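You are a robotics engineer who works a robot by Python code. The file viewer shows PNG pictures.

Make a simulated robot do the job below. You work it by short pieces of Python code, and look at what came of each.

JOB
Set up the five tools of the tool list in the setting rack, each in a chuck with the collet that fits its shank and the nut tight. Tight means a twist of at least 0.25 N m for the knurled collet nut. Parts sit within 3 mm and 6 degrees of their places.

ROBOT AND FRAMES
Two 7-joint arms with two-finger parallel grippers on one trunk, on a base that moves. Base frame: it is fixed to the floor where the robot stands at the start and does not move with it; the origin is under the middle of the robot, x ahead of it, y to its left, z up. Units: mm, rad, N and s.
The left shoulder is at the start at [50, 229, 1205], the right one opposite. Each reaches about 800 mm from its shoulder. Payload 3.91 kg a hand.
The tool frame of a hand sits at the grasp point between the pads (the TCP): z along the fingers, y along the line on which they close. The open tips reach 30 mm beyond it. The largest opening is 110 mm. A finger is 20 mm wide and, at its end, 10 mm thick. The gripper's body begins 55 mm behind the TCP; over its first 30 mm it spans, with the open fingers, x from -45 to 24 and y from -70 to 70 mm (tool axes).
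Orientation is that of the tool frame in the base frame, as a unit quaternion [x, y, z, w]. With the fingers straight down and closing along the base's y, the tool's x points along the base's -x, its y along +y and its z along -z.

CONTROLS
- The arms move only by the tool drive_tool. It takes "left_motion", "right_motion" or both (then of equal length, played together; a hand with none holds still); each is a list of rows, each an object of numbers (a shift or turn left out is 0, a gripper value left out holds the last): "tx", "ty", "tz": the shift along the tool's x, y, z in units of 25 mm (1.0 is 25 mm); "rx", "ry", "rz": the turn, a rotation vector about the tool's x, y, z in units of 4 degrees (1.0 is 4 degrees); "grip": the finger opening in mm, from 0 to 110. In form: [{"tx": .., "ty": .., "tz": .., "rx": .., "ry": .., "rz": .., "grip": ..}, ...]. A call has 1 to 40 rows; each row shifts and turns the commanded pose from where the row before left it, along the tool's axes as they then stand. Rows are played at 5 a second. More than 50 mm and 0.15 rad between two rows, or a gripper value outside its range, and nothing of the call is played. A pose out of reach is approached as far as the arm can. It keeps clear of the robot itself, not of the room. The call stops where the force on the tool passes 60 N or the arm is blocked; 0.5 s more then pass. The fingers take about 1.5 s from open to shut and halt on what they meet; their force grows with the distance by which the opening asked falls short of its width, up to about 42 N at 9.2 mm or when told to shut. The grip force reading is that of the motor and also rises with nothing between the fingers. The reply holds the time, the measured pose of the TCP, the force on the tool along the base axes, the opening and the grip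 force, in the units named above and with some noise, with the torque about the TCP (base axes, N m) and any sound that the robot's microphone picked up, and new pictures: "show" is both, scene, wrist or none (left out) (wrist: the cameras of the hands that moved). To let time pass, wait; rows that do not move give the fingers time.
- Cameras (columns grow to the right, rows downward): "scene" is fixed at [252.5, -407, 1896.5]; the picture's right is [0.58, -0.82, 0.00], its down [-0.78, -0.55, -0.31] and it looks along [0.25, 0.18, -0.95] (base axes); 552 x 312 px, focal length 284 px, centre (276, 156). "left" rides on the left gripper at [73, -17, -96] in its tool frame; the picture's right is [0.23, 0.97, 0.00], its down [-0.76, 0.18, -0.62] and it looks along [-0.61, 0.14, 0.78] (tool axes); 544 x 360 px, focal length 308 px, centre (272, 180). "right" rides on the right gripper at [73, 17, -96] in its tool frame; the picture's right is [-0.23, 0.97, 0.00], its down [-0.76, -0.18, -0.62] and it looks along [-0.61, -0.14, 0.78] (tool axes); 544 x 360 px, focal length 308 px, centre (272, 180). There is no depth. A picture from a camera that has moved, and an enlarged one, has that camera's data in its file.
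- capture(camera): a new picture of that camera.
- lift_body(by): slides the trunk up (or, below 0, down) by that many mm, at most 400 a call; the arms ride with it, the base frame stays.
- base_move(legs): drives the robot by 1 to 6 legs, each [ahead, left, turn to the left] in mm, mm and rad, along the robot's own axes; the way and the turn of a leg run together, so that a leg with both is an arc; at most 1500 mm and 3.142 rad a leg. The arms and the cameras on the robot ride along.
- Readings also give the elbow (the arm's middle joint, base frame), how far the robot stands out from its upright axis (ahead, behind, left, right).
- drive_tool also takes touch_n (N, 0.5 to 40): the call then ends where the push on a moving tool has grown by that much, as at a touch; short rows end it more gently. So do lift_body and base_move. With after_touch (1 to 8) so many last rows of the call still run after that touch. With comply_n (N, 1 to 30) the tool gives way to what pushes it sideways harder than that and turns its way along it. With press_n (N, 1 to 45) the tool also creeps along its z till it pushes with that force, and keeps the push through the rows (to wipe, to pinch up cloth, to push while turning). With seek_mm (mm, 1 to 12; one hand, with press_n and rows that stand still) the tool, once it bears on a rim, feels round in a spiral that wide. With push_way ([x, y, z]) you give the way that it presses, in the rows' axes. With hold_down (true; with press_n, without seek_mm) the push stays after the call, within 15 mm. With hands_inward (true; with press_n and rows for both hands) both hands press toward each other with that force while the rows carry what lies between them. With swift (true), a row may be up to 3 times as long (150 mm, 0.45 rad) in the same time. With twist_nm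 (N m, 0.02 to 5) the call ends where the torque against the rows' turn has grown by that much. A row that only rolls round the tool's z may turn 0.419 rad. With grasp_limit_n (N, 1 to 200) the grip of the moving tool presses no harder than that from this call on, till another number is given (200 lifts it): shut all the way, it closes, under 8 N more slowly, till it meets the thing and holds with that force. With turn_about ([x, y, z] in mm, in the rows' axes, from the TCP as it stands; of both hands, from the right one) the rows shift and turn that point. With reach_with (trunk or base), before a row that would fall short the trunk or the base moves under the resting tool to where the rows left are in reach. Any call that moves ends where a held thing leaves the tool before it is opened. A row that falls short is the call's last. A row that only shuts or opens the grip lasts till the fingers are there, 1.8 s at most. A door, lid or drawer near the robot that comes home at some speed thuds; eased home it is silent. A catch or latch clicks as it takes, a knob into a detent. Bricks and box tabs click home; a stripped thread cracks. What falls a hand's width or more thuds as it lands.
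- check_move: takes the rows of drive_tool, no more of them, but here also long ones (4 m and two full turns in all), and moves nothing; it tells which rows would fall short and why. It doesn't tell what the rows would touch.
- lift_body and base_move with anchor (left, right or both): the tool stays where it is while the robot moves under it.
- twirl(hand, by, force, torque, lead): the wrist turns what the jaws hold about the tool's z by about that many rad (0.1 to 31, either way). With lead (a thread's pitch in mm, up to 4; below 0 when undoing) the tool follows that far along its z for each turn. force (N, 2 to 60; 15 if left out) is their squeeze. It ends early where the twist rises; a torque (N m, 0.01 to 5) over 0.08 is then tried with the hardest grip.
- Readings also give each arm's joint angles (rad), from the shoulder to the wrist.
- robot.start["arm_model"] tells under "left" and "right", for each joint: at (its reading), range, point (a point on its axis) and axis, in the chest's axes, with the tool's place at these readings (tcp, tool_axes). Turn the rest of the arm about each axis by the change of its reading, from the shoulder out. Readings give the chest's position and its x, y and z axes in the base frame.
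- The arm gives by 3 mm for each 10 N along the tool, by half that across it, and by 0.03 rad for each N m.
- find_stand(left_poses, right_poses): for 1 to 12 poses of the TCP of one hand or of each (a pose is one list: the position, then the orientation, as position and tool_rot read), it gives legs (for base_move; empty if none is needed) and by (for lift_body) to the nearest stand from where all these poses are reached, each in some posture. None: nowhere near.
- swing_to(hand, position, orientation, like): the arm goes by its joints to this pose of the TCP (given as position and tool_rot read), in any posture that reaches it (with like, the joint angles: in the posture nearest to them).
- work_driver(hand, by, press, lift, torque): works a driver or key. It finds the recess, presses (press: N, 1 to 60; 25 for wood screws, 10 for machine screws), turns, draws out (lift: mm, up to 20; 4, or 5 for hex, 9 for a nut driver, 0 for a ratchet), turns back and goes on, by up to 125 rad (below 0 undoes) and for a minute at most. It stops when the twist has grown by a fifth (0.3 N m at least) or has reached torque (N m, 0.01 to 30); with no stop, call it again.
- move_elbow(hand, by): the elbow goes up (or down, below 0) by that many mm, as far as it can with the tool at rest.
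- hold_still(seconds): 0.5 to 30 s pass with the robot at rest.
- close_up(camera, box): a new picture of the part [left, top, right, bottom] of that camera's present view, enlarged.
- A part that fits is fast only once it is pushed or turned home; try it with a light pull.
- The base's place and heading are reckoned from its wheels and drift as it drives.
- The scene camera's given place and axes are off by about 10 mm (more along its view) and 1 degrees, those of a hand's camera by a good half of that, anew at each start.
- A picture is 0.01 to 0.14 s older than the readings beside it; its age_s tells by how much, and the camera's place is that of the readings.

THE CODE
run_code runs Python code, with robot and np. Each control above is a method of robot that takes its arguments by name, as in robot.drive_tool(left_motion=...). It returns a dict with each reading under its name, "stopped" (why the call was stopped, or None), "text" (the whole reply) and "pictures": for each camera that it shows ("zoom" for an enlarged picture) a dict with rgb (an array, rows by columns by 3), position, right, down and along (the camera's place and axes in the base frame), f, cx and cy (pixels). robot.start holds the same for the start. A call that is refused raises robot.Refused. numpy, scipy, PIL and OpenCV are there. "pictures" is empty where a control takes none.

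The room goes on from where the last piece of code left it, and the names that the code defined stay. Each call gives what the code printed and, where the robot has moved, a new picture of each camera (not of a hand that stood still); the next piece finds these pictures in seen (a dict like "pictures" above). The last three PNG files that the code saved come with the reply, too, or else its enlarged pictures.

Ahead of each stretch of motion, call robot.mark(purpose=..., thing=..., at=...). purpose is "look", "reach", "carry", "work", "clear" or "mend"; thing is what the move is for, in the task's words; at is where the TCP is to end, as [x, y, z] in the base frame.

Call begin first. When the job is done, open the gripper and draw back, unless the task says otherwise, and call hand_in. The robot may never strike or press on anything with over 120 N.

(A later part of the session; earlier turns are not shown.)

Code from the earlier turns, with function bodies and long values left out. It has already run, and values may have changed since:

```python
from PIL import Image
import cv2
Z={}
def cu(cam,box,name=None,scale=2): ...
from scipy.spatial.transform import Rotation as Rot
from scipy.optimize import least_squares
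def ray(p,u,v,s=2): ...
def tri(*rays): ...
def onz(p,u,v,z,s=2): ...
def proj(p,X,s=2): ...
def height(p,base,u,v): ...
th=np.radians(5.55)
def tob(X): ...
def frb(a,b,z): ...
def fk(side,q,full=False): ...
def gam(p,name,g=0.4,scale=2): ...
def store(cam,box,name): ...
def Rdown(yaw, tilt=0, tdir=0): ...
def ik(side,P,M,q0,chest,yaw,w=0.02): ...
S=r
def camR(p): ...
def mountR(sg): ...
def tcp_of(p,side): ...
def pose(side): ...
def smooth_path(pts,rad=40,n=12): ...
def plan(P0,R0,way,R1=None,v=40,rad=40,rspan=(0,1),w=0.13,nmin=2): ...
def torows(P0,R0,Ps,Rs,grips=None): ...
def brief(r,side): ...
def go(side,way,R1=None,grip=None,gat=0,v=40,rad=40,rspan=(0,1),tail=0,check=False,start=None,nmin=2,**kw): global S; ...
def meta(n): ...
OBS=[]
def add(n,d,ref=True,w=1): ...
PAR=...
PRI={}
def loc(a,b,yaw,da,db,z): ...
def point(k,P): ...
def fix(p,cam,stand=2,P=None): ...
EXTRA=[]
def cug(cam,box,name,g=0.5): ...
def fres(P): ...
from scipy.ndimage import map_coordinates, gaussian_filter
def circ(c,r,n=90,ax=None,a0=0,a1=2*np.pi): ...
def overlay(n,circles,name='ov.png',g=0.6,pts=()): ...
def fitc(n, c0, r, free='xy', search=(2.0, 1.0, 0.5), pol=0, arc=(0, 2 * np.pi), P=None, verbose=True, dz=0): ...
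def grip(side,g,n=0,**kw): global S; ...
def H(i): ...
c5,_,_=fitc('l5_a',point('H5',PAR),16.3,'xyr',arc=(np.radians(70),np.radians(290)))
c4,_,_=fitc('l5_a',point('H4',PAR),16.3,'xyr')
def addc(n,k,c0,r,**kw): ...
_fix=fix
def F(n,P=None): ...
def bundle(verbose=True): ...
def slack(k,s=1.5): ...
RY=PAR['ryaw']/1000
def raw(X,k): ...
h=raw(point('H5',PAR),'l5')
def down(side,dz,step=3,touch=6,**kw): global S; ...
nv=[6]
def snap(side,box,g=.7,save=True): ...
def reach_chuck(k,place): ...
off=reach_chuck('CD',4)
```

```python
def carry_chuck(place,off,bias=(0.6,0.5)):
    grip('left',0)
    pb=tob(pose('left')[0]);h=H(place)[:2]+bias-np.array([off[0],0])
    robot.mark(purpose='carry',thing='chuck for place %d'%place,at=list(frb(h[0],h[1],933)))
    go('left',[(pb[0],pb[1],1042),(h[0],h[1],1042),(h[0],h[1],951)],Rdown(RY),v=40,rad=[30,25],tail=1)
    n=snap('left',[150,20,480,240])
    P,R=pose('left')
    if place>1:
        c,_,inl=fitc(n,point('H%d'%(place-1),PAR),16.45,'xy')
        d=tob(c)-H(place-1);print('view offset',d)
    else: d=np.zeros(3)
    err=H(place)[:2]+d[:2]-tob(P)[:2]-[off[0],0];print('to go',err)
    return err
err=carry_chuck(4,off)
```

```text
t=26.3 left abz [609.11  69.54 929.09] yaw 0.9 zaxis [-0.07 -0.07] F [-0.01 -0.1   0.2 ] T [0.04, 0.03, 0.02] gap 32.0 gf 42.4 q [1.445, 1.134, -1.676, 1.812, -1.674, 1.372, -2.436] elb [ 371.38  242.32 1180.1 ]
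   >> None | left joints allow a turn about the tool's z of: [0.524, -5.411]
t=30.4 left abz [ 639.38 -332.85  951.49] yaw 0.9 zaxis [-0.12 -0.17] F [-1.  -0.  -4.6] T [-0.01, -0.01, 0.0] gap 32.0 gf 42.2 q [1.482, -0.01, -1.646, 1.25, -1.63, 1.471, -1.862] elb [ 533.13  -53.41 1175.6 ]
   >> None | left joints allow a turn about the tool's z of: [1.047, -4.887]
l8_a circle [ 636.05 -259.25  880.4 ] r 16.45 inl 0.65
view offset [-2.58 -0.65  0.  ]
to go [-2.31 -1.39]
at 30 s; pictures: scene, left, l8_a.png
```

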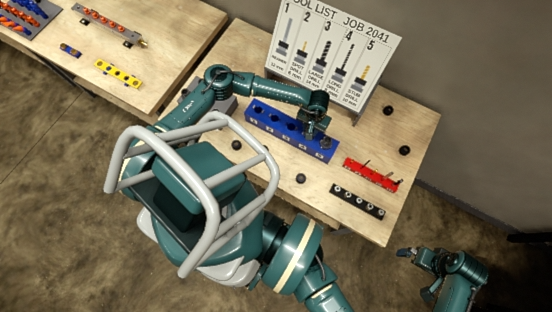

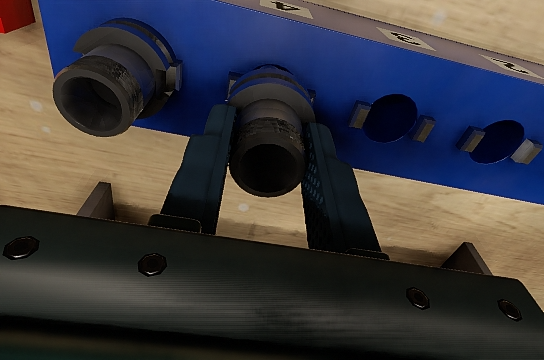

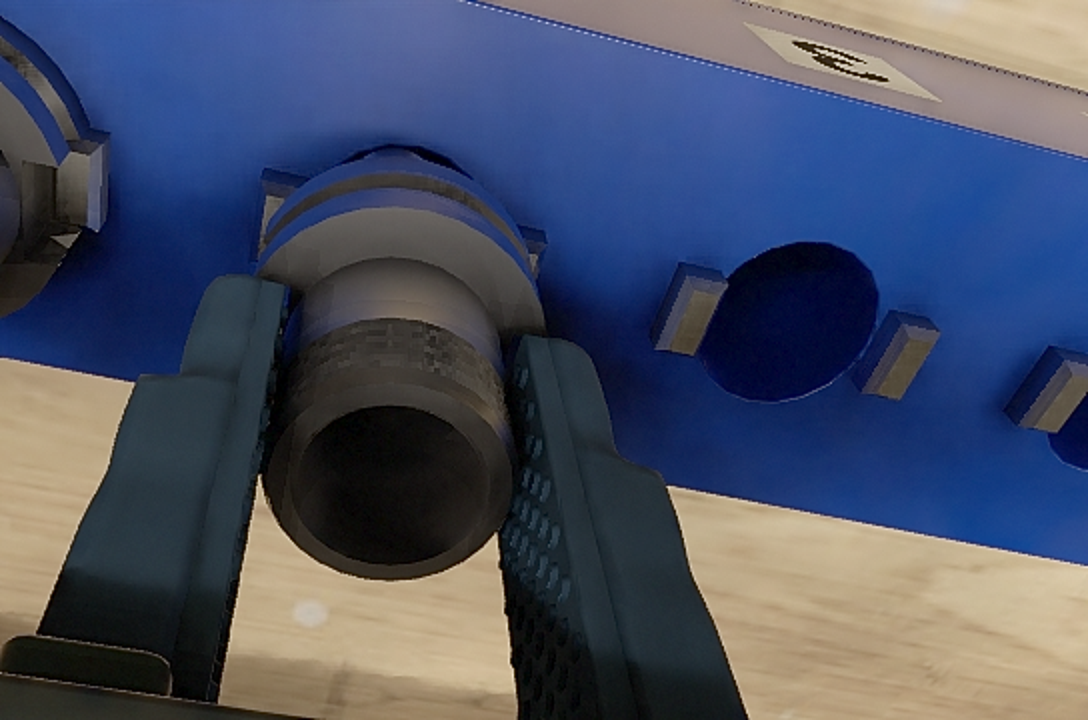

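```python
def seg(A,B,step=3):
    n=max(2,int(np.linalg.norm(B-A)/step));t=(np.arange(n)+.5)/n
    return A+np.outer(t,B-A),np.tile((B-A)/np.linalg.norm(B-A),(n,1))
def ring(c,r,n=60,a0=0,a1=360):
    X=circ(c,r,n,None,np.radians(a0),np.radians(a1));T=np.cross([0,0,1],X-c)/r;return X,T
def track(names,curves,d0=(0,0,0),search=(2.5,1.2,.6,.4),wz=0.02,mask=None,show=None,verbose=True,g=0.6):
    X0=np.vstack([c[0] for c in curves]);T=np.vstack([c[1] for c in curves]);d=np.array(d0,float)
    ps=[F(n) for n in names];gs=[gaussian_filter((p['rgb']/255.)**g,(0.7,0.7,0)) for p in ps]
    for sr in search:
        data=[]
        for p,gi in zip(ps,gs):
            X=X0+d;uv=proj(p,X,1);tg=proj(p,X+.1*T,1)-uv;tg/=np.linalg.norm(tg,axis=1)[:,None];nr=np.c_[-tg[:,1],tg[:,0]]
            dep=(X-p['position'])@p['along'];pxmm=p['f']/dep
            ok=(uv[:,0]>4)&(uv[:,0]<540)&(uv[:,1]>4)&(uv[:,1]<356)&(dep>10)
            if mask is not None: ok&=~mask(p,X)
            idx=np.where(ok)[0]
            if len(idx)==0: continue
            offs=np.linspace(-sr,sr,41)
            q=uv[idx][None]+offs[:,None,None]*(pxmm[idx,None]*nr[idx])[None]
            prof=np.stack([map_coordinates(gi[...,k],[q[...,1]-.5,q[...,0]-.5],order=1,mode='nearest') for k in range(3)],-1)
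            G=np.linalg.norm(np.gradient(prof,axis=0),axis=2)/(offs[1]-offs[0])/pxmm[idx]
            k=(G*np.exp(-.5*(offs/sr)**2)[:,None]).argmax(0);st=G[k,np.arange(len(idx))]
            good=(k>0)&(k<40)&(st>0.008)
            data.append((p,idx[good],q[k,np.arange(len(idx))][good],nr[idx][good],pxmm[idx][good],len(idx)))
        def f(x):
            return np.concatenate([((proj(p,X0[i]+x,1)-m)*nr).sum(1)/s for p,i,m,nr,s,_ in data]+[[wz*(x[2]-d0[2])]])
        s=least_squares(f,d,loss='cauchy',f_scale=max(.1,sr/6));d=s.x
    e=s.fun[:-1];inl=np.sum(np.abs(e)<.25)/sum(x[5] for x in data)
    sd=np.sqrt(np.diag(np.linalg.pinv(s.jac.T@s.jac)))*.15
    if verbose: print('track',tob(d),'sd',sd,'inl %.2f of %d'%(inl,sum(x[5] for x in data)))
    if show:
        p=ps[0];im=cv2.resize((255*(p['rgb']/255.)**g).astype(np.uint8),None,fx=2,fy=2,interpolation=cv2.INTER_CUBIC)
        X=X0+d
        if mask is not None: X=X[~mask(p,X)]
        for u,v in proj(p,X):
            if abs(u)<5000 and abs(v)<5000: cv2.circle(im,(int(round((u-.5)*8)),int(round((v-.5)*8))),10,(0,255,0),-1,cv2.LINE_AA,3)
        Image.fromarray(im).save(show)
    return d,inl
def handmask(side,gap,held_r=0,held_z=(0,0)):
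    P,R=pose(side)
    def m(p,X):
        o=R.T@(p['position']-P);Y=(X-P)@R;out=np.zeros(len(X),bool)
        for z in np.r_[np.arange(-58,32,3),np.arange(32,held_z[1]+1,3)]:
            t=(z-o[2])/(Y[:,2]-o[2]);Q=o+t[:,None]*(Y-o);act=t<1
            if z<-50: out|=act&(Q[:,0]<28)
            if z<32: out|=act&(np.abs(Q[:,0])<12)&(np.abs(Q[:,1])>gap/2-1)&(np.abs(Q[:,1])<gap/2+(13 if z>8 else 24))
            if held_z[0]<=z<=held_z[1]: out|=act&(np.hypot(Q[:,0],Q[:,1])<held_r)
        return out
    return m
def rack_curves(empty=(),chucks=()):
    pt=lambda k:point(k,PAR);cs=[]
    cs+=[seg(pt('RTbl'),pt('RTbr')),seg(pt('RTfl'),pt('RTfr')),seg(pt('RTfl'),pt('RTbl')),seg(pt('RTfr'),pt('RTbr'))]
    for i in range(1,6):
        for a,b in (('TL','TR'),('BL','BR'),('TL','BL'),('TR','BR')): cs.append(seg(pt('L%d'%i+a),pt('L%d'%i+b),2))
    for i in empty: cs.append(ring(pt('H%d'%i),16.45))
    for i in chucks: cs+=[ring(pt('H%d'%i)+[0,0,CH],12.15)]
    return cs
CH=52
store('left',[0,0,250,165],'l8_b');store('left',[330,30,544,200],'l8_c')
mk=handmask('left',32,24,(0,60))
d,_=track(['l8_a','l8_b','l8_c'],rack_curves((1,2,3)),mask=mk,show='ov.png')
c,r_,_=fitc('l8_b',point('H5',PAR)+d+[0,0,52],12.15,'xyz');print(tob(c-d-point('H5',PAR)))
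P,R=pose('left')
ct,_=track(['l8_a'],[ring(P-[0,0,3],12.15),ring(P-[0,0,34],23,30,115,245)])
print('hole-TCP',tob(point('H4',PAR)+d-P))
```

```text
track [-1.96  0.62 -1.97] sd [0.01 0.03 0.04] inl 0.93 of 536
l8_b circle [ 639.67 -408.07  929.64] r 12.15 inl 0.79
[ 1.04 -0.11 51.21]
track [-0.03 -0.21  1.98] sd [0.08 0.05 0.14] inl 0.91 of 90
hole-TCP [ -1.73  -0.11 -73.06]
at 30 s; pictures: ov.png
```

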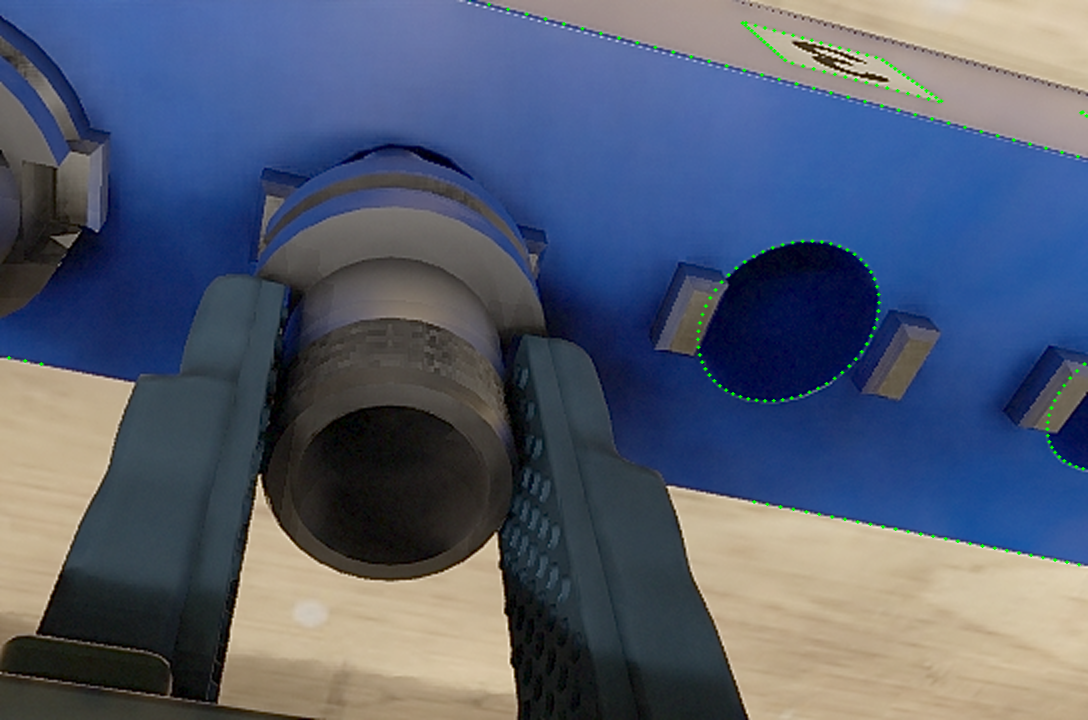

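```python
EST={s:pose(s) for s in ('left','right')}
VIEW={}  # view key -> true TCP pose
_F=F
def F(n,P=None):
    k=n.split('_')[0]
    if k in VIEW:
        side=meta(n)[0];Pm,Rm=tcp_of(Z[n],side);Pt,Rt=VIEW[k]
        q=_fix(Z[n],side,2,P);dR=Rt@Rm.T
        q.update(position=Pt+dR@(q['position']-Pm),right=dR@q['right'],down=dR@q['down'],along=dR@q['along']);return q
    return _F(n,P)
def blend(side,K,Kr=None):
    P,R=EST[side];Pm,Rm=pose(side);Kr=K if Kr is None else Kr
    EST[side]=(P+K*(Pm-P),Rot.from_rotvec(Kr*Rot.from_matrix(Rm@R.T).as_rotvec()).as_matrix()@R)
def brief(r,side):
    P,R=EST[side];Pm,Rm=pose(side)
    zz=R[:,2];yaw=np.degrees(np.arctan2(R[1,1],R[0,1])-np.pi/2-th)
    print('t=%.1f'%r['clock'],side,'est',tob(P),'meas-est',tob(Pm-P),np.degrees(Rot.from_matrix(Rm@R.T).as_rotvec()),'yaw %.1f'%((yaw+180)%360-180),'zaxis',np.degrees(tob(zz))[:2],'F',tob(np.array(r.get(side+'_mean force',r[side+'_force']))),'T',r[side+'_ft_torque'],'gap',r[side+'_finger_gap'],'gf',r[side+'_gripper_force'],'q',r[side+'_joint angles'],'elb',tob(np.array(r[side+'_elbow'])))
    extra=[l for l in r['text'].split('\n') if not any(l.startswith(k) for k in ('clock','left_','right_','trunk travel','robot x','stands out','chest','stops so far','left joints allow','right joints allow'))]
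    if extra: print('   >>',' / '.join(extra))
def play(side,Ps,Rs,grips=None,tail=0,**kw):
    global S
    P0,R0=EST[side]
    S=robot.drive_tool(**{side+'_motion':torows(P0,R0,Ps,Rs,grips)+[{}]*tail},**kw)
    Pm,Rm=pose(side)
    if S['stopped'] or 'press_n' in kw or 'comply_n' in kw or np.linalg.norm(Pm-Ps[-1])>5: EST[side]=(Pm,Rm)
    else: EST[side]=(Ps[-1],Rs[-1]);blend(side,.15,.25)
    brief(S,side);return S
def go(side,way,R1=None,grip=None,gat=0,v=40,rad=40,rspan=(0,1),tail=0,check=False,nmin=2,**kw):
    P0,R0=EST[side]
    Ps,Rs,u=plan(P0,R0,[frb(*w) for w in way],R1,v,rad,rspan,nmin=nmin)
    grips=[grip if (grip is not None and x>=gat) else None for x in u]
    if check:
        t=robot.check_move(**{side+'_motion':torows(P0,R0,Ps,Rs,grips)})['text'];print(len(Ps),t);return
    return play(side,Ps,Rs,grips,tail,**kw)
def lower(side,xy,z,step=3,touch=6,R1=None,first=2,**kw):
    # sideways correction in the first rows, then straight down until touch
    P0,R0=EST[side];b=tob(P0);n=max(first,int(np.ceil(abs(b[2]-z)/step)));R1=R0 if R1 is None else R1
    Ps=[frb(*(b[:2]+(np.array(xy[:2])-b[:2])*min(1,(i+1)/first)),b[2]+(z-b[2])*(i+1)/n) for i in range(n)]
    S_=play(side,Ps,[R1]*n,touch_n=touch,**kw)
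    if S_['stopped']:
        EST[side]=(frb(xy[0],xy[1],EST[side][0][2]),R1)
    return S_
def look(side,boxes):
    nv[0]+=1;k='%s%d'%(side[0],nv[0]);VIEW[k]=EST[side]
    Z[k]=robot.capture(camera=side)['pictures'][side];ns=[]
    for i,b in enumerate(boxes):
        n=k+'_'+'abcdefgh'[i];store(side,b,n);ns.append(n)
    return ns
def edges(ps,gs,X0,T,sr,mask=None):
    data=[]
    for p,gi in zip(ps,gs):
        uv=proj(p,X0,1);tg=proj(p,X0+.1*T,1)-uv;tg/=np.linalg.norm(tg,axis=1)[:,None];nr=np.c_[-tg[:,1],tg[:,0]]
        dep=(X0-p['position'])@p['along'];pxmm=p['f']/dep
        ok=(uv[:,0]>4)&(uv[:,0]<540)&(uv[:,1]>4)&(uv[:,1]<356)&(dep>10)
        if mask is not None: ok&=~mask(p,X0)
        idx=np.where(ok)[0]
        if len(idx)==0: data.append(None);continue
        offs=np.linspace(-sr,sr,41)
        q=uv[idx][None]+offs[:,None,None]*(pxmm[idx,None]*nr[idx])[None]
        prof=np.stack([map_coordinates(gi[...,k],[q[...,1]-.5,q[...,0]-.5],order=1,mode='nearest') for k in range(3)],-1)
        G=np.linalg.norm(np.gradient(prof,axis=0),axis=2)/(offs[1]-offs[0])/pxmm[idx]
        k=(G*np.exp(-.5*(offs/sr)**2)[:,None]).argmax(0);ar=np.arange(len(idx));good=(k>0)&(k<40)&(G[k,ar]>0.008)
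        data.append((idx[good],q[k,ar][good],nr[idx][good],pxmm[idx][good],len(idx)))
    return data
def draw(n,curves,name='ov.png',mask=None,g=.6):
    p=F(n);im=cv2.resize((255*(p['rgb']/255.)**g).astype(np.uint8),None,fx=2,fy=2,interpolation=cv2.INTER_CUBIC)
    X=np.vstack([c[0] for c in curves]) if len(curves) else np.zeros((0,3))
    X=X[(X-p['position'])@p['along']>10]
    if mask is not None and len(X): X=X[~mask(p,X)]
    for u,v in proj(p,X):
        if abs(u)<5000 and abs(v)<5000: cv2.circle(im,(int(round((u-.5)*8)),int(round((v-.5)*8))),9,(0,255,0),-1,cv2.LINE_AA,3)
    Image.fromarray(im).save(name)
def localize(names,curves,mask=None,search=(3,1.5,.7,.4),srot=2.5,update=True):
    k=names[0].split('_')[0];side=meta(names[0])[0]
    X0=np.vstack([c[0] for c in curves]);T=np.vstack([c[1] for c in curves])
    gs=[gaussian_filter((Z[n]['rgb']/255.)**.6,(0.7,0.7,0)) for n in names]
    P0,R0=VIEW[k];x=np.zeros(6)
    def setx(x): VIEW[k]=(P0+x[:3],Rot.from_rotvec(x[3:]/1000).as_matrix()@R0)
    for sr in search:
        setx(x);data=edges([F(n) for n in names],gs,X0,T,sr,mask);N=sum(len(d[0]) for d in data if d)
        def f(x):
            setx(x)
            return np.concatenate([((proj(F(n),X0[d[0]],1)-d[1])*d[2]).sum(1)/d[3] for n,d in zip(names,data) if d]+[x[:3]*.05,x[3:]/srot*.05*np.sqrt(N)/4,x[3:]/srot*.05*np.sqrt(N)/4,x[3:]/srot*.05*np.sqrt(N)/4])
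        s=least_squares(f,x,loss='cauchy',f_scale=max(.12,sr/5));x=s.x
    setx(x);tot=sum(d[4] for d in data if d);inl=np.sum(np.abs(s.fun[:N])<.25)/tot
    print('localize',k,'shift',tob(x[:3]),'rot mrad',x[3:],'inl %.2f of %d'%(inl,tot),'TCP',tob(VIEW[k][0]))
    if update: EST[side]=VIEW[k]
    return inl
def handmask(side,gap,held_r=0,held_z=(0,0)):
    P,R=EST[side]
    def m(p,X):
        o=R.T@(p['position']-P);Y=(X-P)@R;out=np.zeros(len(X),bool)
        for z in np.r_[np.arange(-58,32,3),np.arange(32,held_z[1]+1,3)]:
            t=(z-o[2])/(Y[:,2]-o[2]);Q=o+t[:,None]*(Y-o);act=(t<1)&(t>0)
            if z<-50: out|=act&(Q[:,0]<28)
            if z<32: out|=act&(np.abs(Q[:,0])<12)&(np.abs(Q[:,1])>gap/2-1)&(np.abs(Q[:,1])<gap/2+(13 if z>8 else 24))
            if held_z[0]<=z<=held_z[1]: out|=act&(np.hypot(Q[:,0],Q[:,1])<held_r)
        return out
    return m
VIEW['l8']=pose('left')
localize(['l8_a','l8_b','l8_c'],rack_curves((1,2,3)),mk)
print(H(4))
lower('left',H(4)[:2],930,touch=8,R1=Rdown(RY))
ns=look('left',[[150,20,480,240]]);draw(ns[0],rack_curves((1,2,3)))
```

```text
localize l8 shift [ 2.09 -0.64  1.99] rot mrad [-0.1   1.34  0.08] inl 0.92 of 532 TCP [ 641.46 -333.5   953.49]
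[ 639.61 -333.59  880.4 ]
t=33.0 left est [ 638.97 -333.58  933.02] meas-est [0. 0. 0.] [0. 0. 0.] yaw 0.4 zaxis [0.13 0.15] F [-0.63 -0.24 -2.3 ] T [-0.01, 0.08, 0.01] gap 32.0 gf 42.1 q [1.452, -0.016, -1.67, 1.243, -1.656, 1.442, -1.866] elb [ 531.8   -54.69 1160.3 ]
   >> stopped in row 8 (left hand): the force on the tool changed by as much as was asked; the commanded pose now lies on the row's line, as far along as the tool got
at 33 s; pictures: scene, left, ov.png
```

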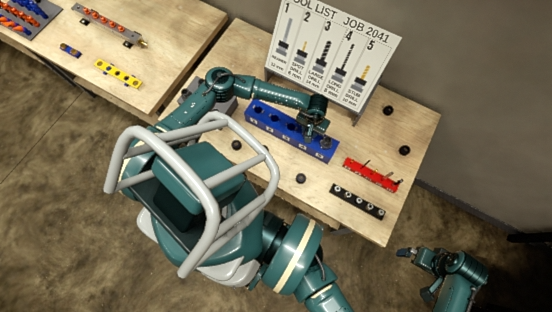

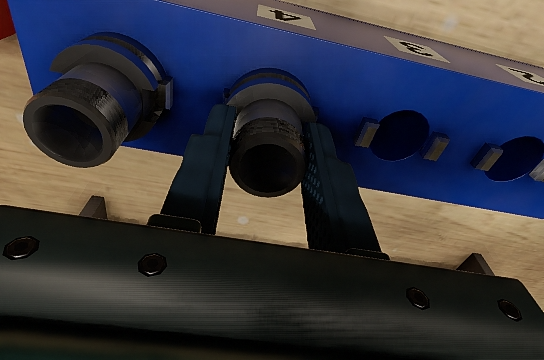

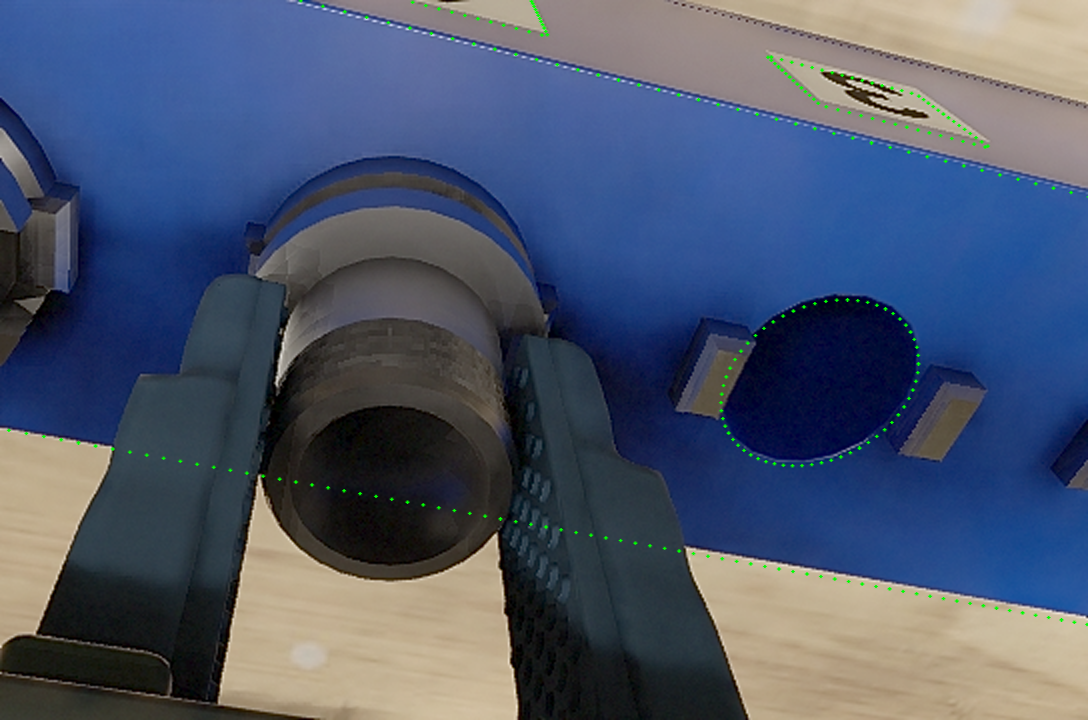

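```python
TILES=[[150,20,480,240],[0,0,250,165],[330,30,544,200]]
def loc_rack(side,empty,gap,held_r=0,held_z=(0,0),chucks=(),show=True):
    ns=look(side,TILES if side=='left' else [[544-b[2],b[1],544-b[0],b[3]] for b in TILES]);mk=handmask(side,gap,held_r,held_z);cs=rack_curves(empty,chucks)
    inl=localize(ns,cs,mk)
    if show: draw(ns[0],cs,mask=mk)
    return ns,inl
def grip(side,g,n=0,**kw):
    global S
    S=robot.drive_tool(**{side+'_motion':[{'grip':g}]+[{}]*n},**kw);brief(S,side);return S
def reach_chuck(k,place):
    pb=tob(EST['left'][0])
    robot.mark(purpose='clear',thing='chuck',at=list(frb(pb[0],pb[1],985)))
    grip('left',46)
    c=tob(point(k,PAR))
    robot.mark(purpose='reach',thing='chuck for place %d'%place,at=list(frb(c[0],c[1],931)))
    go('left',[(pb[0],pb[1],997),(c[0],c[1],997),(c[0],c[1],931)],Rdown(RY),v=42,rad=28)
    ns=look('left',[[150,20,400,240]])
    P,R=EST['left'];cs=[ring(frb(*c),12.15),ring(frb(*c)-[0,0,31],23,30,115,245)]
    d,inl=track(ns,cs,show='grasp.png');off=tob(frb(*c)+d-P);print('chuck-TCP',off)
    return off,inl
def carry_chuck(place,off):
    grip('left',0)
    pb=tob(EST['left'][0]);h=H(place)[:2]-np.array([off[0],0])
    robot.mark(purpose='carry',thing='chuck for place %d'%place,at=list(frb(h[0],h[1],933)))
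    go('left',[(pb[0],pb[1],1044),(h[0],h[1],1044),(h[0],h[1],952)],Rdown(RY),v=40,rad=[30,25],tail=1)
    ns,inl=loc_rack('left',range(1,place),32,24,(0,60))
    P,R=EST['left'];d,_=track(ns[:1],[ring(P+[0,0,off[2]],12.15),ring(P+[0,0,off[2]-31],23,30,115,245)])
    return H(place)[:2]-tob(d)[:2],inl
loc_rack('left',(1,2,3),32,24,(0,60),show=False)
off,inl=reach_chuck('CB',3)
if inl>.6 and np.abs(off[:2]).max()<2.5: tgt,inl=carry_chuck(3,off);print(tgt)
```

```text
localize l10 shift [ 0.13 -0.11  0.84] rot mrad [ 0.82 -1.12 -6.19] inl 0.92 of 507 TCP [ 639.73 -333.71  933.86]
t=33.5 left est [ 639.73 -333.71  933.86] meas-est [-0.52  0.18 -0.79] [ 0.09 -0.02  0.05] yaw 0.4 zaxis [0.07 0.04] F [-0.16 -0.12 -0.84] T [0.0, 0.01, -0.01] gap 45.8 gf 0.0 q [1.452, -0.016, -1.67, 1.241, -1.656, 1.442, -1.866] elb [ 531.8   -54.69 1160.3 ]
t=37.3 left est [538.59  99.67 930.68] meas-est [-2.62 -0.43 -1.82] [ 0.17 -0.1   0.08] yaw 0.8 zaxis [0.04 0.05] F [-0.6   0.06  0.  ] T [-0.02, -0.02, -0.01] gap 45.8 gf 0.1 q [1.377, 1.388, -1.644, 2.059, -1.731, 1.358, -2.436] elb [ 300.42  268.91 1187.4 ]
track [ 0.7  -0.4  -0.17] sd [0.13 0.1  0.25] inl 0.69 of 90
chuck-TCP [ 1.17 -0.33 -2.27]
t=38.1 left est [538.59  99.67 930.68] meas-est [-2.72 -0.12 -1.4 ] [ 0.11 -0.13  0.08] yaw 0.8 zaxis [0.04 0.05] F [ 0.25  0.5  -0.09] T [0.04, -0.06, 0.02] gap 31.8 gf 41.7 q [1.379, 1.389, -1.642, 2.059, -1.73, 1.358, -2.438] elb [ 296.99  270.85 1186.6 ]
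t=41.9 left est [ 637.24 -258.69  951.66] meas-est [-1.27 -0.46 -1.9 ] [-0.08 -0.06  0.15] yaw 0.8 zaxis [ 0.02 -0.03] F [ 0.36  0.57 -4.9 ] T [-0.02, 0.02, -0.01] gap 31.8 gf 41.8 q [1.499, 0.232, -1.669, 1.494, -1.634, 1.45, -1.855] elb [ 529.66   18.36 1176.5 ]
localize l12 shift [-0.21  0.4  -0.88] rot mrad [0.8  1.13 3.73] inl 0.92 of 567 TCP [ 637.03 -258.29  950.78]
track [-1.31 -0.78  5.53] sd [0.11 0.06 0.18] inl 0.71 of 90
[ 639.94 -257.82]
at 42 s; pictures: scene, left, grasp.png, ov.png
```

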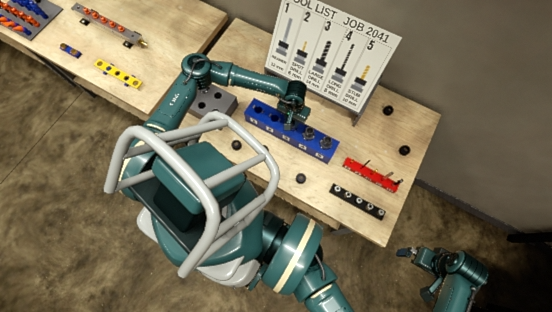

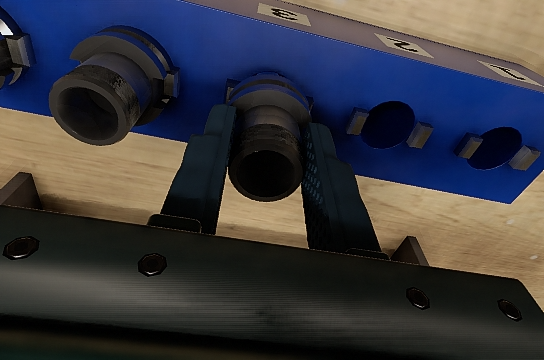

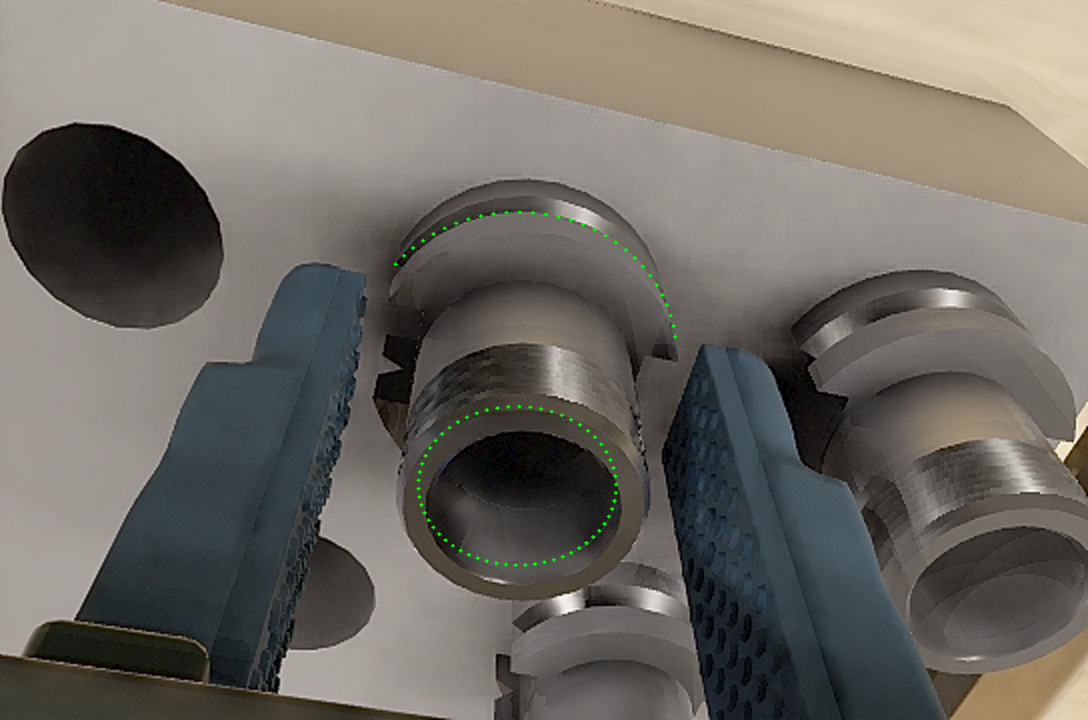

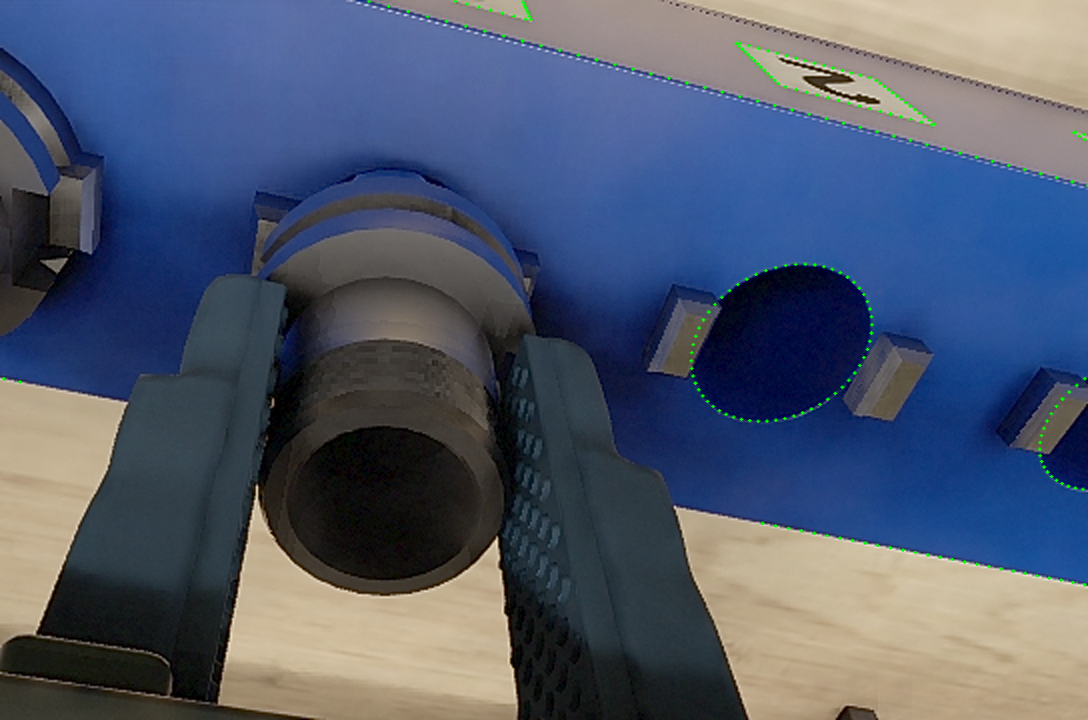

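```python
def chuck_curves(c): return [ring(c,12.15),ring(c,15,30,115,245),ring(c,15,30,-60,60),ring(c-[0,0,31],23,30,115,245)]
def mtrack(names,curves,span=(6,4),zs=(0,),stepx=2,mask=None,show=None,wz=.02,search=(1.2,.7,.4)):
    best=None
    for da in np.arange(-span[0],span[0]+.1,stepx):
        for db in np.arange(-span[1],span[1]+.1,stepx):
            for dz in zs:
                try: d,inl=track(names,curves,frb(da,db,dz),search=search,verbose=False,mask=mask,wz=wz)
                except Exception as e: continue
                if best is None or inl>best[1]: best=(d,inl)
    return track(names,curves,best[0],search=(.5,.4),show=show,mask=mask,wz=wz)
P,R=EST['left']
d,inl=mtrack(['l12_a'],chuck_curves(P+[0,0,-2]),span=(6,0),show='ov.png')
P1=VIEW['l11'][0];d1,_=mtrack(['l11_a'],chuck_curves(P1+[0,0,-2]),span=(6,0))
print(S['text'])
```

```text
track [ 3.58 -0.02 -0.11] sd [0.1  0.05 0.13] inl 0.94 of 150
track [3.59 1.02 0.67] sd [0.08 0.04 0.11] inl 0.93 of 150
clock: 41.9
left_position: [658.9, -195.3, 950.7]
left_tool_rot: [-0.057, 0.998, -0.001, 0.001]
left_force: [0.3, 0.6, -4.9]
left_ft_torque: [-0.02, 0.02, -0.01]
left_finger_gap: 31.8
left_gripper_force: 41.8
left_joint angles: [1.499, 0.232, -1.669, 1.494, -1.634, 1.45, -1.855]
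left_elbow: [525.4, 69.5, 1176.5]
right_position: [461.5, -769.7, 1053.2]
right_tool_rot: [-0.048, 0.999, -0.001, -0.001]
right_force: [0.6, 0.2, -0.2]
right_ft_torque: [0.01, 0.02, -0.02]
right_finger_gap: 110.0
right_gripper_force: 0.1
right_joint angles: [1.037, 2.161, -1.168, 2.002, 1.813, -1.405, -0.122]
right_elbow: [161.7, -744.7, 1290.9]
left joints allow a turn about the tool's z of: [1.047, -4.887]
trunk travel left (down, up): [-423.0, 80.0]
robot x, y, heading: [197.4, -241.2, 0.099]
stands out: [508.0, 295.0, 340.0, 622.0]
chest position: [198.4, -241.4, 1201.8]
chest axes: [[0.9953, 0.0965, -0.0004], [-0.0965, 0.9953, 0.0], [0.0004, 0.0001, 1.0]]
stops so far: 1
at 42 s; pictures: ov.png
```

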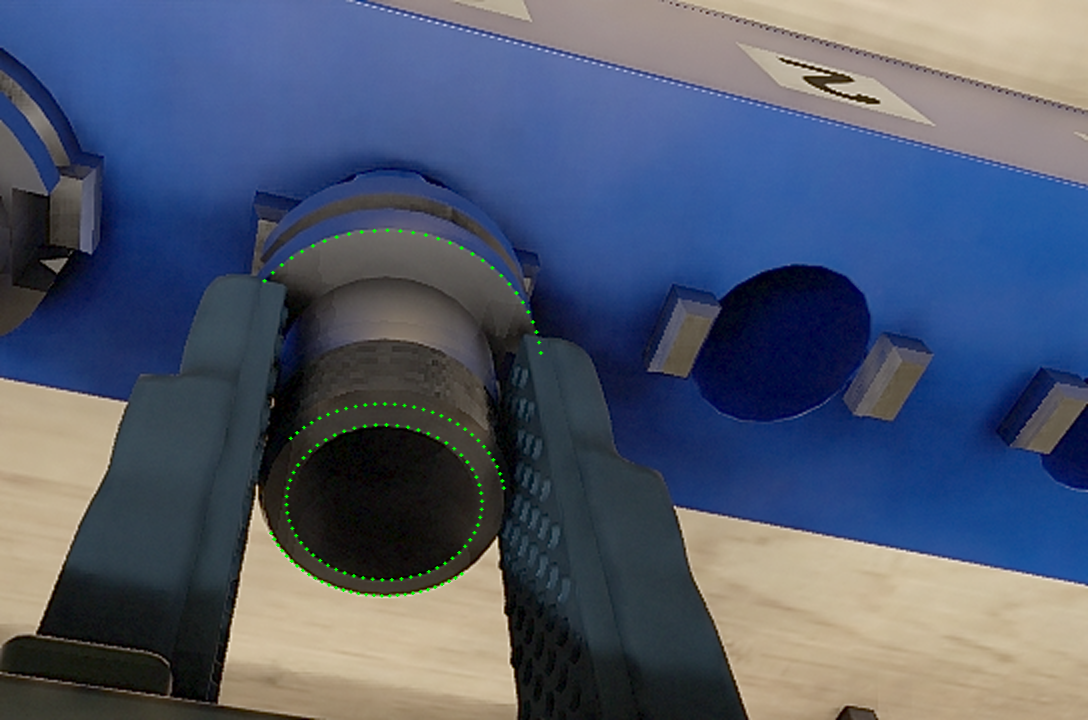

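```python
def play(side,Ps,Rs,grips=None,tail=0,K=None,**kw):
    global S
    P0,R0=EST[side];Pm0,_=pose(side)
    S=robot.drive_tool(**{side+'_motion':torows(P0,R0,Ps,Rs,grips)+[{}]*tail},**kw)
    Pm,Rm=pose(side)
    if S['stopped'] or 'press_n' in kw or 'comply_n' in kw or np.linalg.norm(Pm-Ps[-1])>6: EST[side]=(Pm,Rm)
    else:
        EST[side]=(Ps[-1],Rs[-1]);far=np.linalg.norm(Ps[-1]-P0)>100
        blend(side,(.55 if far else .15) if K is None else K,.4 if far else .2)
    brief(S,side);return S
def reach_chuck(k,place):
    pb=tob(EST['left'][0])
    robot.mark(purpose='clear',thing='chuck',at=list(frb(pb[0],pb[1],985)))
    grip('left',46)
    c=tob(point(k,PAR))
    robot.mark(purpose='reach',thing='chuck for place %d'%place,at=list(frb(c[0],c[1],931)))
    go('left',[(pb[0],pb[1],997),(c[0]+1,c[1],997),(c[0]+1,c[1],931.5)],Rdown(RY),v=42,rad=28,tail=1)
    ns=look('left',[[150,20,400,240]])
    P,R=EST['left']
    d,inl=mtrack(ns,chuck_curves(frb(*c)),span=(4,2),show='grasp.png');off=tob(frb(*c)+d-P);print('chuck-TCP',off)
    EST['left']=(P-d,R)
    return off,inl
def carry_chuck(place,off):
    grip('left',0)
    pb=tob(EST['left'][0]);h=H(place)[:2]-np.array([off[0],0])
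    robot.mark(purpose='carry',thing='chuck for place %d'%place,at=list(frb(h[0],h[1],933)))
    go('left',[(pb[0],pb[1],1044),(h[0],h[1],1044),(h[0],h[1],953)],Rdown(RY),v=40,rad=[30,25],tail=1)
    ns,inl=loc_rack('left',range(1,place),32,24,(0,60))
    P,R=EST['left'];d,inl2=mtrack(ns[:1],chuck_curves(P+frb(off[0],0,off[2])),span=(2,0))
    return H(place)[:2]-tob(d)[:2]-[off[0],0],min(inl,inl2)
def seat_chuck(place,tgt):
    lower('left',tgt,930,touch=8,R1=Rdown(RY))
    ns,inl=loc_rack('left',range(1,place),32,24,(0,60),show=False)
    return EST['left'][0][2]
z=seat_chuck(3,H(3)[:2]-[3.6,0])
if z<936: off,inl=reach_chuck('CE',2)
```

```text
t=44.2 left est [ 635.03 -258.52  934.2 ] meas-est [0. 0. 0.] [0. 0. 0.] yaw 0.9 zaxis [0.07 0.03] F [-1.79 -0.83 -2.5 ] T [0.03, 0.01, 0.02] gap 31.8 gf 42.0 q [1.473, 0.229, -1.686, 1.489, -1.658, 1.426, -1.854] elb [ 525.79   21.95 1168.  ]
   >> stopped in row 7 (left hand): the force on the tool changed by as much as was asked; the commanded pose now lies on the row's line, as far along as the tool got
localize l13 shift [0.36 0.45 0.21] rot mrad [0.65 0.94 2.69] inl 0.91 of 534 TCP [ 635.39 -258.15  934.41]
t=44.7 left est [ 635.39 -258.15  934.41] meas-est [-0.23 -0.49 -0.09] [ 0.   -0.14 -0.05] yaw 0.9 zaxis [-0.05  0.04] F [-0.12 -0.17 -0.76] T [0.01, 0.0, 0.01] gap 45.9 gf 0.1 q [1.473, 0.229, -1.686, 1.489, -1.658, 1.426, -1.854] elb [ 525.79   21.95 1168.  ]
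t=48.2 left est [609.96 134.03 931.4 ] meas-est [ 0.3   0.22 -0.08] [ 0.01 -0.06  0.05] yaw 0.8 zaxis [0.04 0.01] F [ 0.45  0.46 -0.6 ] T [0.01, 0.01, 0.01] gap 45.9 gf 0.0 q [1.414, 1.237, -1.644, 1.717, -1.656, 1.358, -2.634] elb [ 342.3   255.29 1183.9 ]
track [ 0.85  0.61 -0.13] sd [0.09 0.05 0.13] inl 0.97 of 150
chuck-TCP [-0.52  0.34 -2.96]
at 48 s; pictures: scene, left, grasp.png
```

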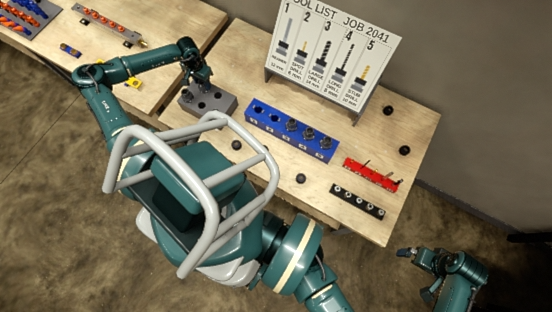

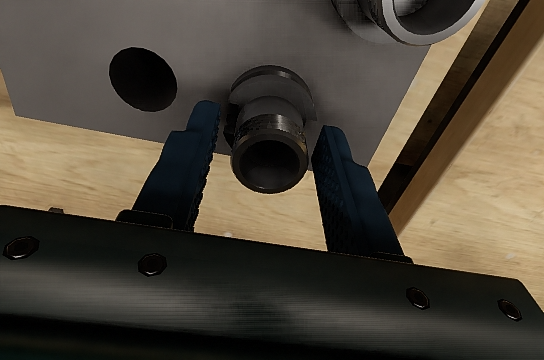

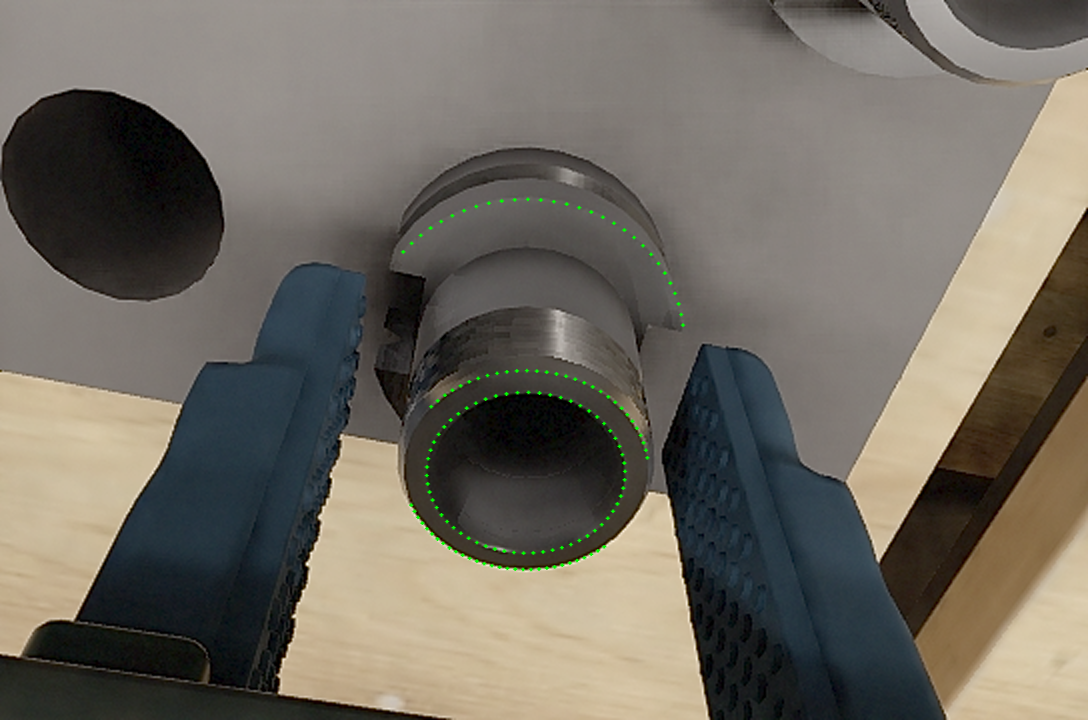

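```python
tgt,inl=carry_chuck(2,off);print(tgt,inl)
if inl>.7:
    z=seat_chuck(2,tgt)
    if z<937: off,inl=reach_chuck('CC',1)
```

```text
t=49.0 left est [609.11 133.42 931.54] meas-est [1.72 1.73 0.53] [-0.01 -0.1  -0.21] yaw 0.8 zaxis [0.04 0.01] F [-0.    0.37  0.5 ] T [0.03, 0.1, 0.01] gap 31.8 gf 42.6 q [1.415, 1.237, -1.642, 1.717, -1.656, 1.36, -2.641] elb [ 343.86  253.83 1186.1 ]
t=52.4 left est [ 638.56 -183.45  952.17] meas-est [ 0.32  0.14 -0.68] [-0.01 -0.1  -0.07] yaw 0.7 zaxis [ 0.06 -0.01] F [ 0.07  0.7  -6.1 ] T [0.01, 0.0, -0.01] gap 31.8 gf 42.1 q [1.515, 0.45, -1.679, 1.641, -1.632, 1.442, -1.936] elb [ 508.44   86.43 1183.3 ]
localize l15 shift [ 0.31  0.07 -0.07] rot mrad [ 2.39  1.5  -0.31] inl 0.93 of 394 TCP [ 638.87 -183.38  952.1 ]
track [-0.31 -0.14 -0.54] sd [0.07 0.04 0.11] inl 0.97 of 150
[ 638.48 -183.49] 0.9289340101522843
t=54.7 left est [ 637.94 -183.43  934.97] meas-est [0. 0. 0.] [0. 0. 0.] yaw 0.4 zaxis [0.04 0.06] F [-0.18  0.22 -1.8 ] T [-0.03, 0.0, -0.01] gap 31.8 gf 42.3 q [1.487, 0.445, -1.693, 1.628, -1.658, 1.417, -1.939] elb [ 512.78   81.39 1173.6 ]
   >> stopped in row 8 (left hand): the force on the tool changed by as much as was asked; the commanded pose now lies on the row's line, as far along as the tool got
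localize l16 shift [ 0.31 -0.41  0.64] rot mrad [ 2.68  0.61 -1.96] inl 0.94 of 422 TCP [ 638.79 -183.89  935.61]
t=55.3 left est [ 638.79 -183.89  935.61] meas-est [-0.7   0.43 -0.51] [-0.11 -0.1  -0.19] yaw 0.6 zaxis [-0.02  0.16] F [-0.19  0.16 -1.21] T [0.01, 0.02, -0.02] gap 45.8 gf 0.0 q [1.487, 0.445, -1.693, 1.627, -1.658, 1.417, -1.939] elb [ 512.78   81.39 1173.6 ]
t=58.8 left est [538.81 164.27 929.06] meas-est [-0.4  -0.16 -2.  ] [-0.13 -0.08  0.14] yaw 0.8 zaxis [ 0.04 -0.09] F [-0.39  0.14  0.3 ] T [-0.03, 0.04, 0.02] gap 45.8 gf 0.0 q [1.405, 1.487, -1.674, 1.93, -1.679, 1.321, -2.665] elb [ 269.49  277.34 1196.4 ]
track [ 1.55  1.16 -1.  ] sd [0.09 0.05 0.12] inl 0.92 of 150
chuck-TCP [ 1.04  1.36 -1.48]
at 59 s; pictures: scene, left, ov.png, grasp.png
```

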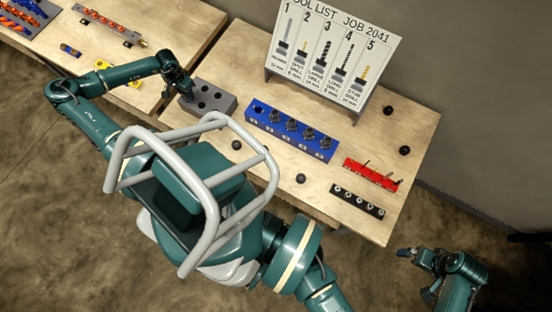

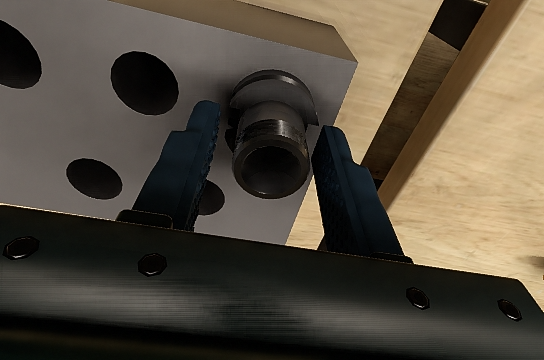

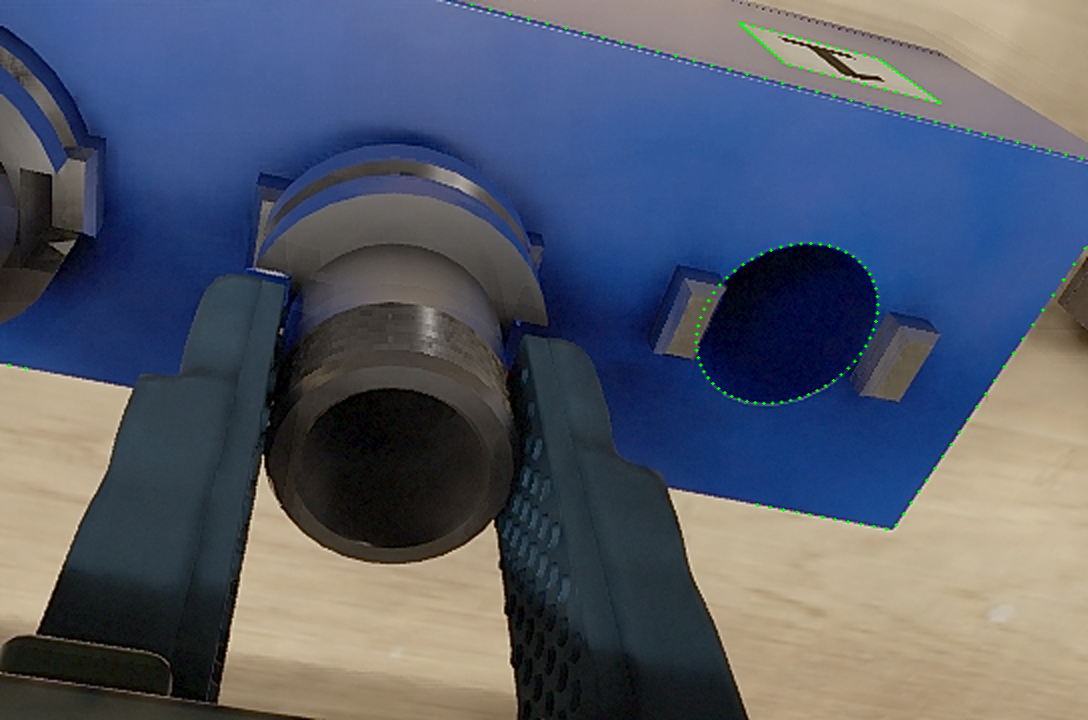

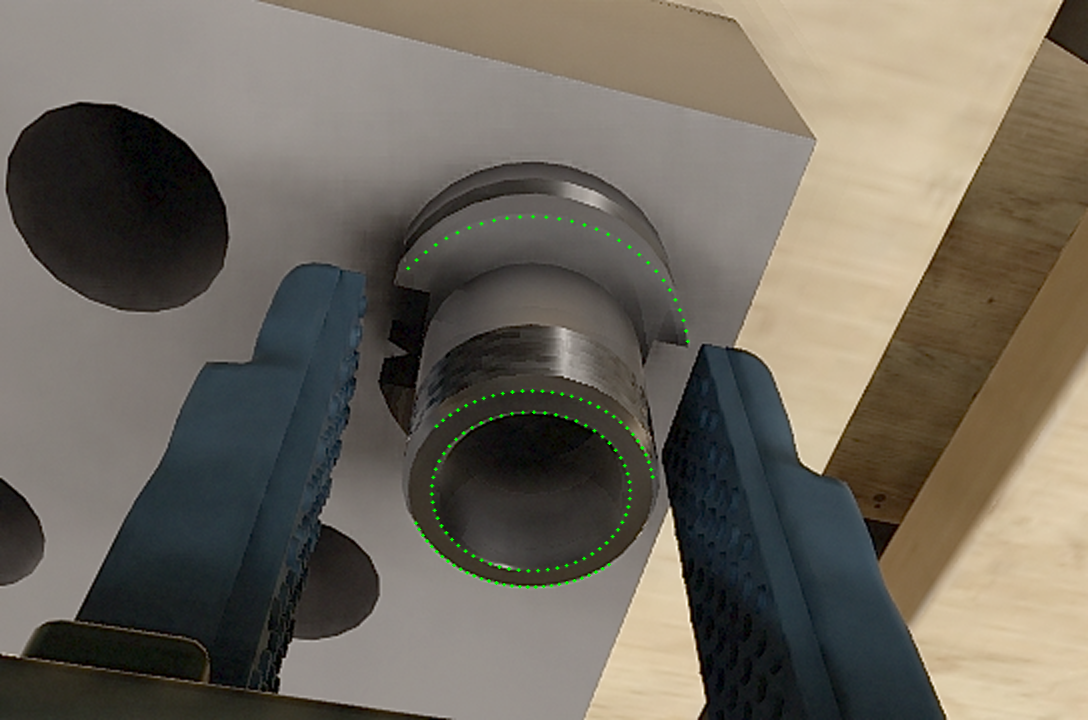

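```python
tgt,inl=carry_chuck(1,off);print(tgt,inl)
if inl>.7:
    z=seat_chuck(1,tgt)
```

```text
t=59.5 left est [537.26 163.12 930.06] meas-est [ 0.92  1.97 -1.14] [ 0.06 -0.13  0.15] yaw 0.8 zaxis [ 0.04 -0.09] F [0.05 0.98 0.49] T [0.07, 0.02, 0.01] gap 32.0 gf 42.0 q [1.405, 1.487, -1.674, 1.93, -1.681, 1.323, -2.665] elb [ 269.49  277.34 1196.4 ]
t=63.0 left est [ 635.38 -107.34  952.62] meas-est [-0.21  1.06 -0.31] [-0.09 -0.13 -0.15] yaw 0.7 zaxis [ 0.08 -0.07] F [ 0.1  -0.01 -5.7 ] T [0.02, -0.01, 0.01] gap 32.0 gf 42.2 q [1.506, 0.674, -1.66, 1.749, -1.644, 1.449, -2.051] elb [ 475.19  145.42 1178.4 ]
localize l18 shift [ 0.62 -0.53  0.2 ] rot mrad [-0.02  0.22 -1.34] inl 0.91 of 96 TCP [ 636.   -107.87  952.82]
track [-0.01 -0.06  0.12] sd [0.09 0.04 0.12] inl 0.92 of 150
[ 635.63 -108.58] 0.90625
t=64.8 left est [ 635.81 -108.58  930.32] meas-est [1.02 0.01 1.83] [ 0.02 -0.15  0.31] yaw 0.8 zaxis [0.04 0.  ] F [1.47 2.67 1.8 ] T [0.13, 0.07, 0.02] gap 32.0 gf 42.1 q [1.471, 0.661, -1.677, 1.731, -1.679, 1.417, -2.042] elb [ 480.15  143.74 1169.9 ]
localize l19 shift [ 0.2  -0.76  3.85] rot mrad [-0.47 -0.31  0.1 ] inl 0.93 of 127 TCP [ 636.01 -109.34  934.17]
at 65 s; pictures: scene, left, ov.png
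```

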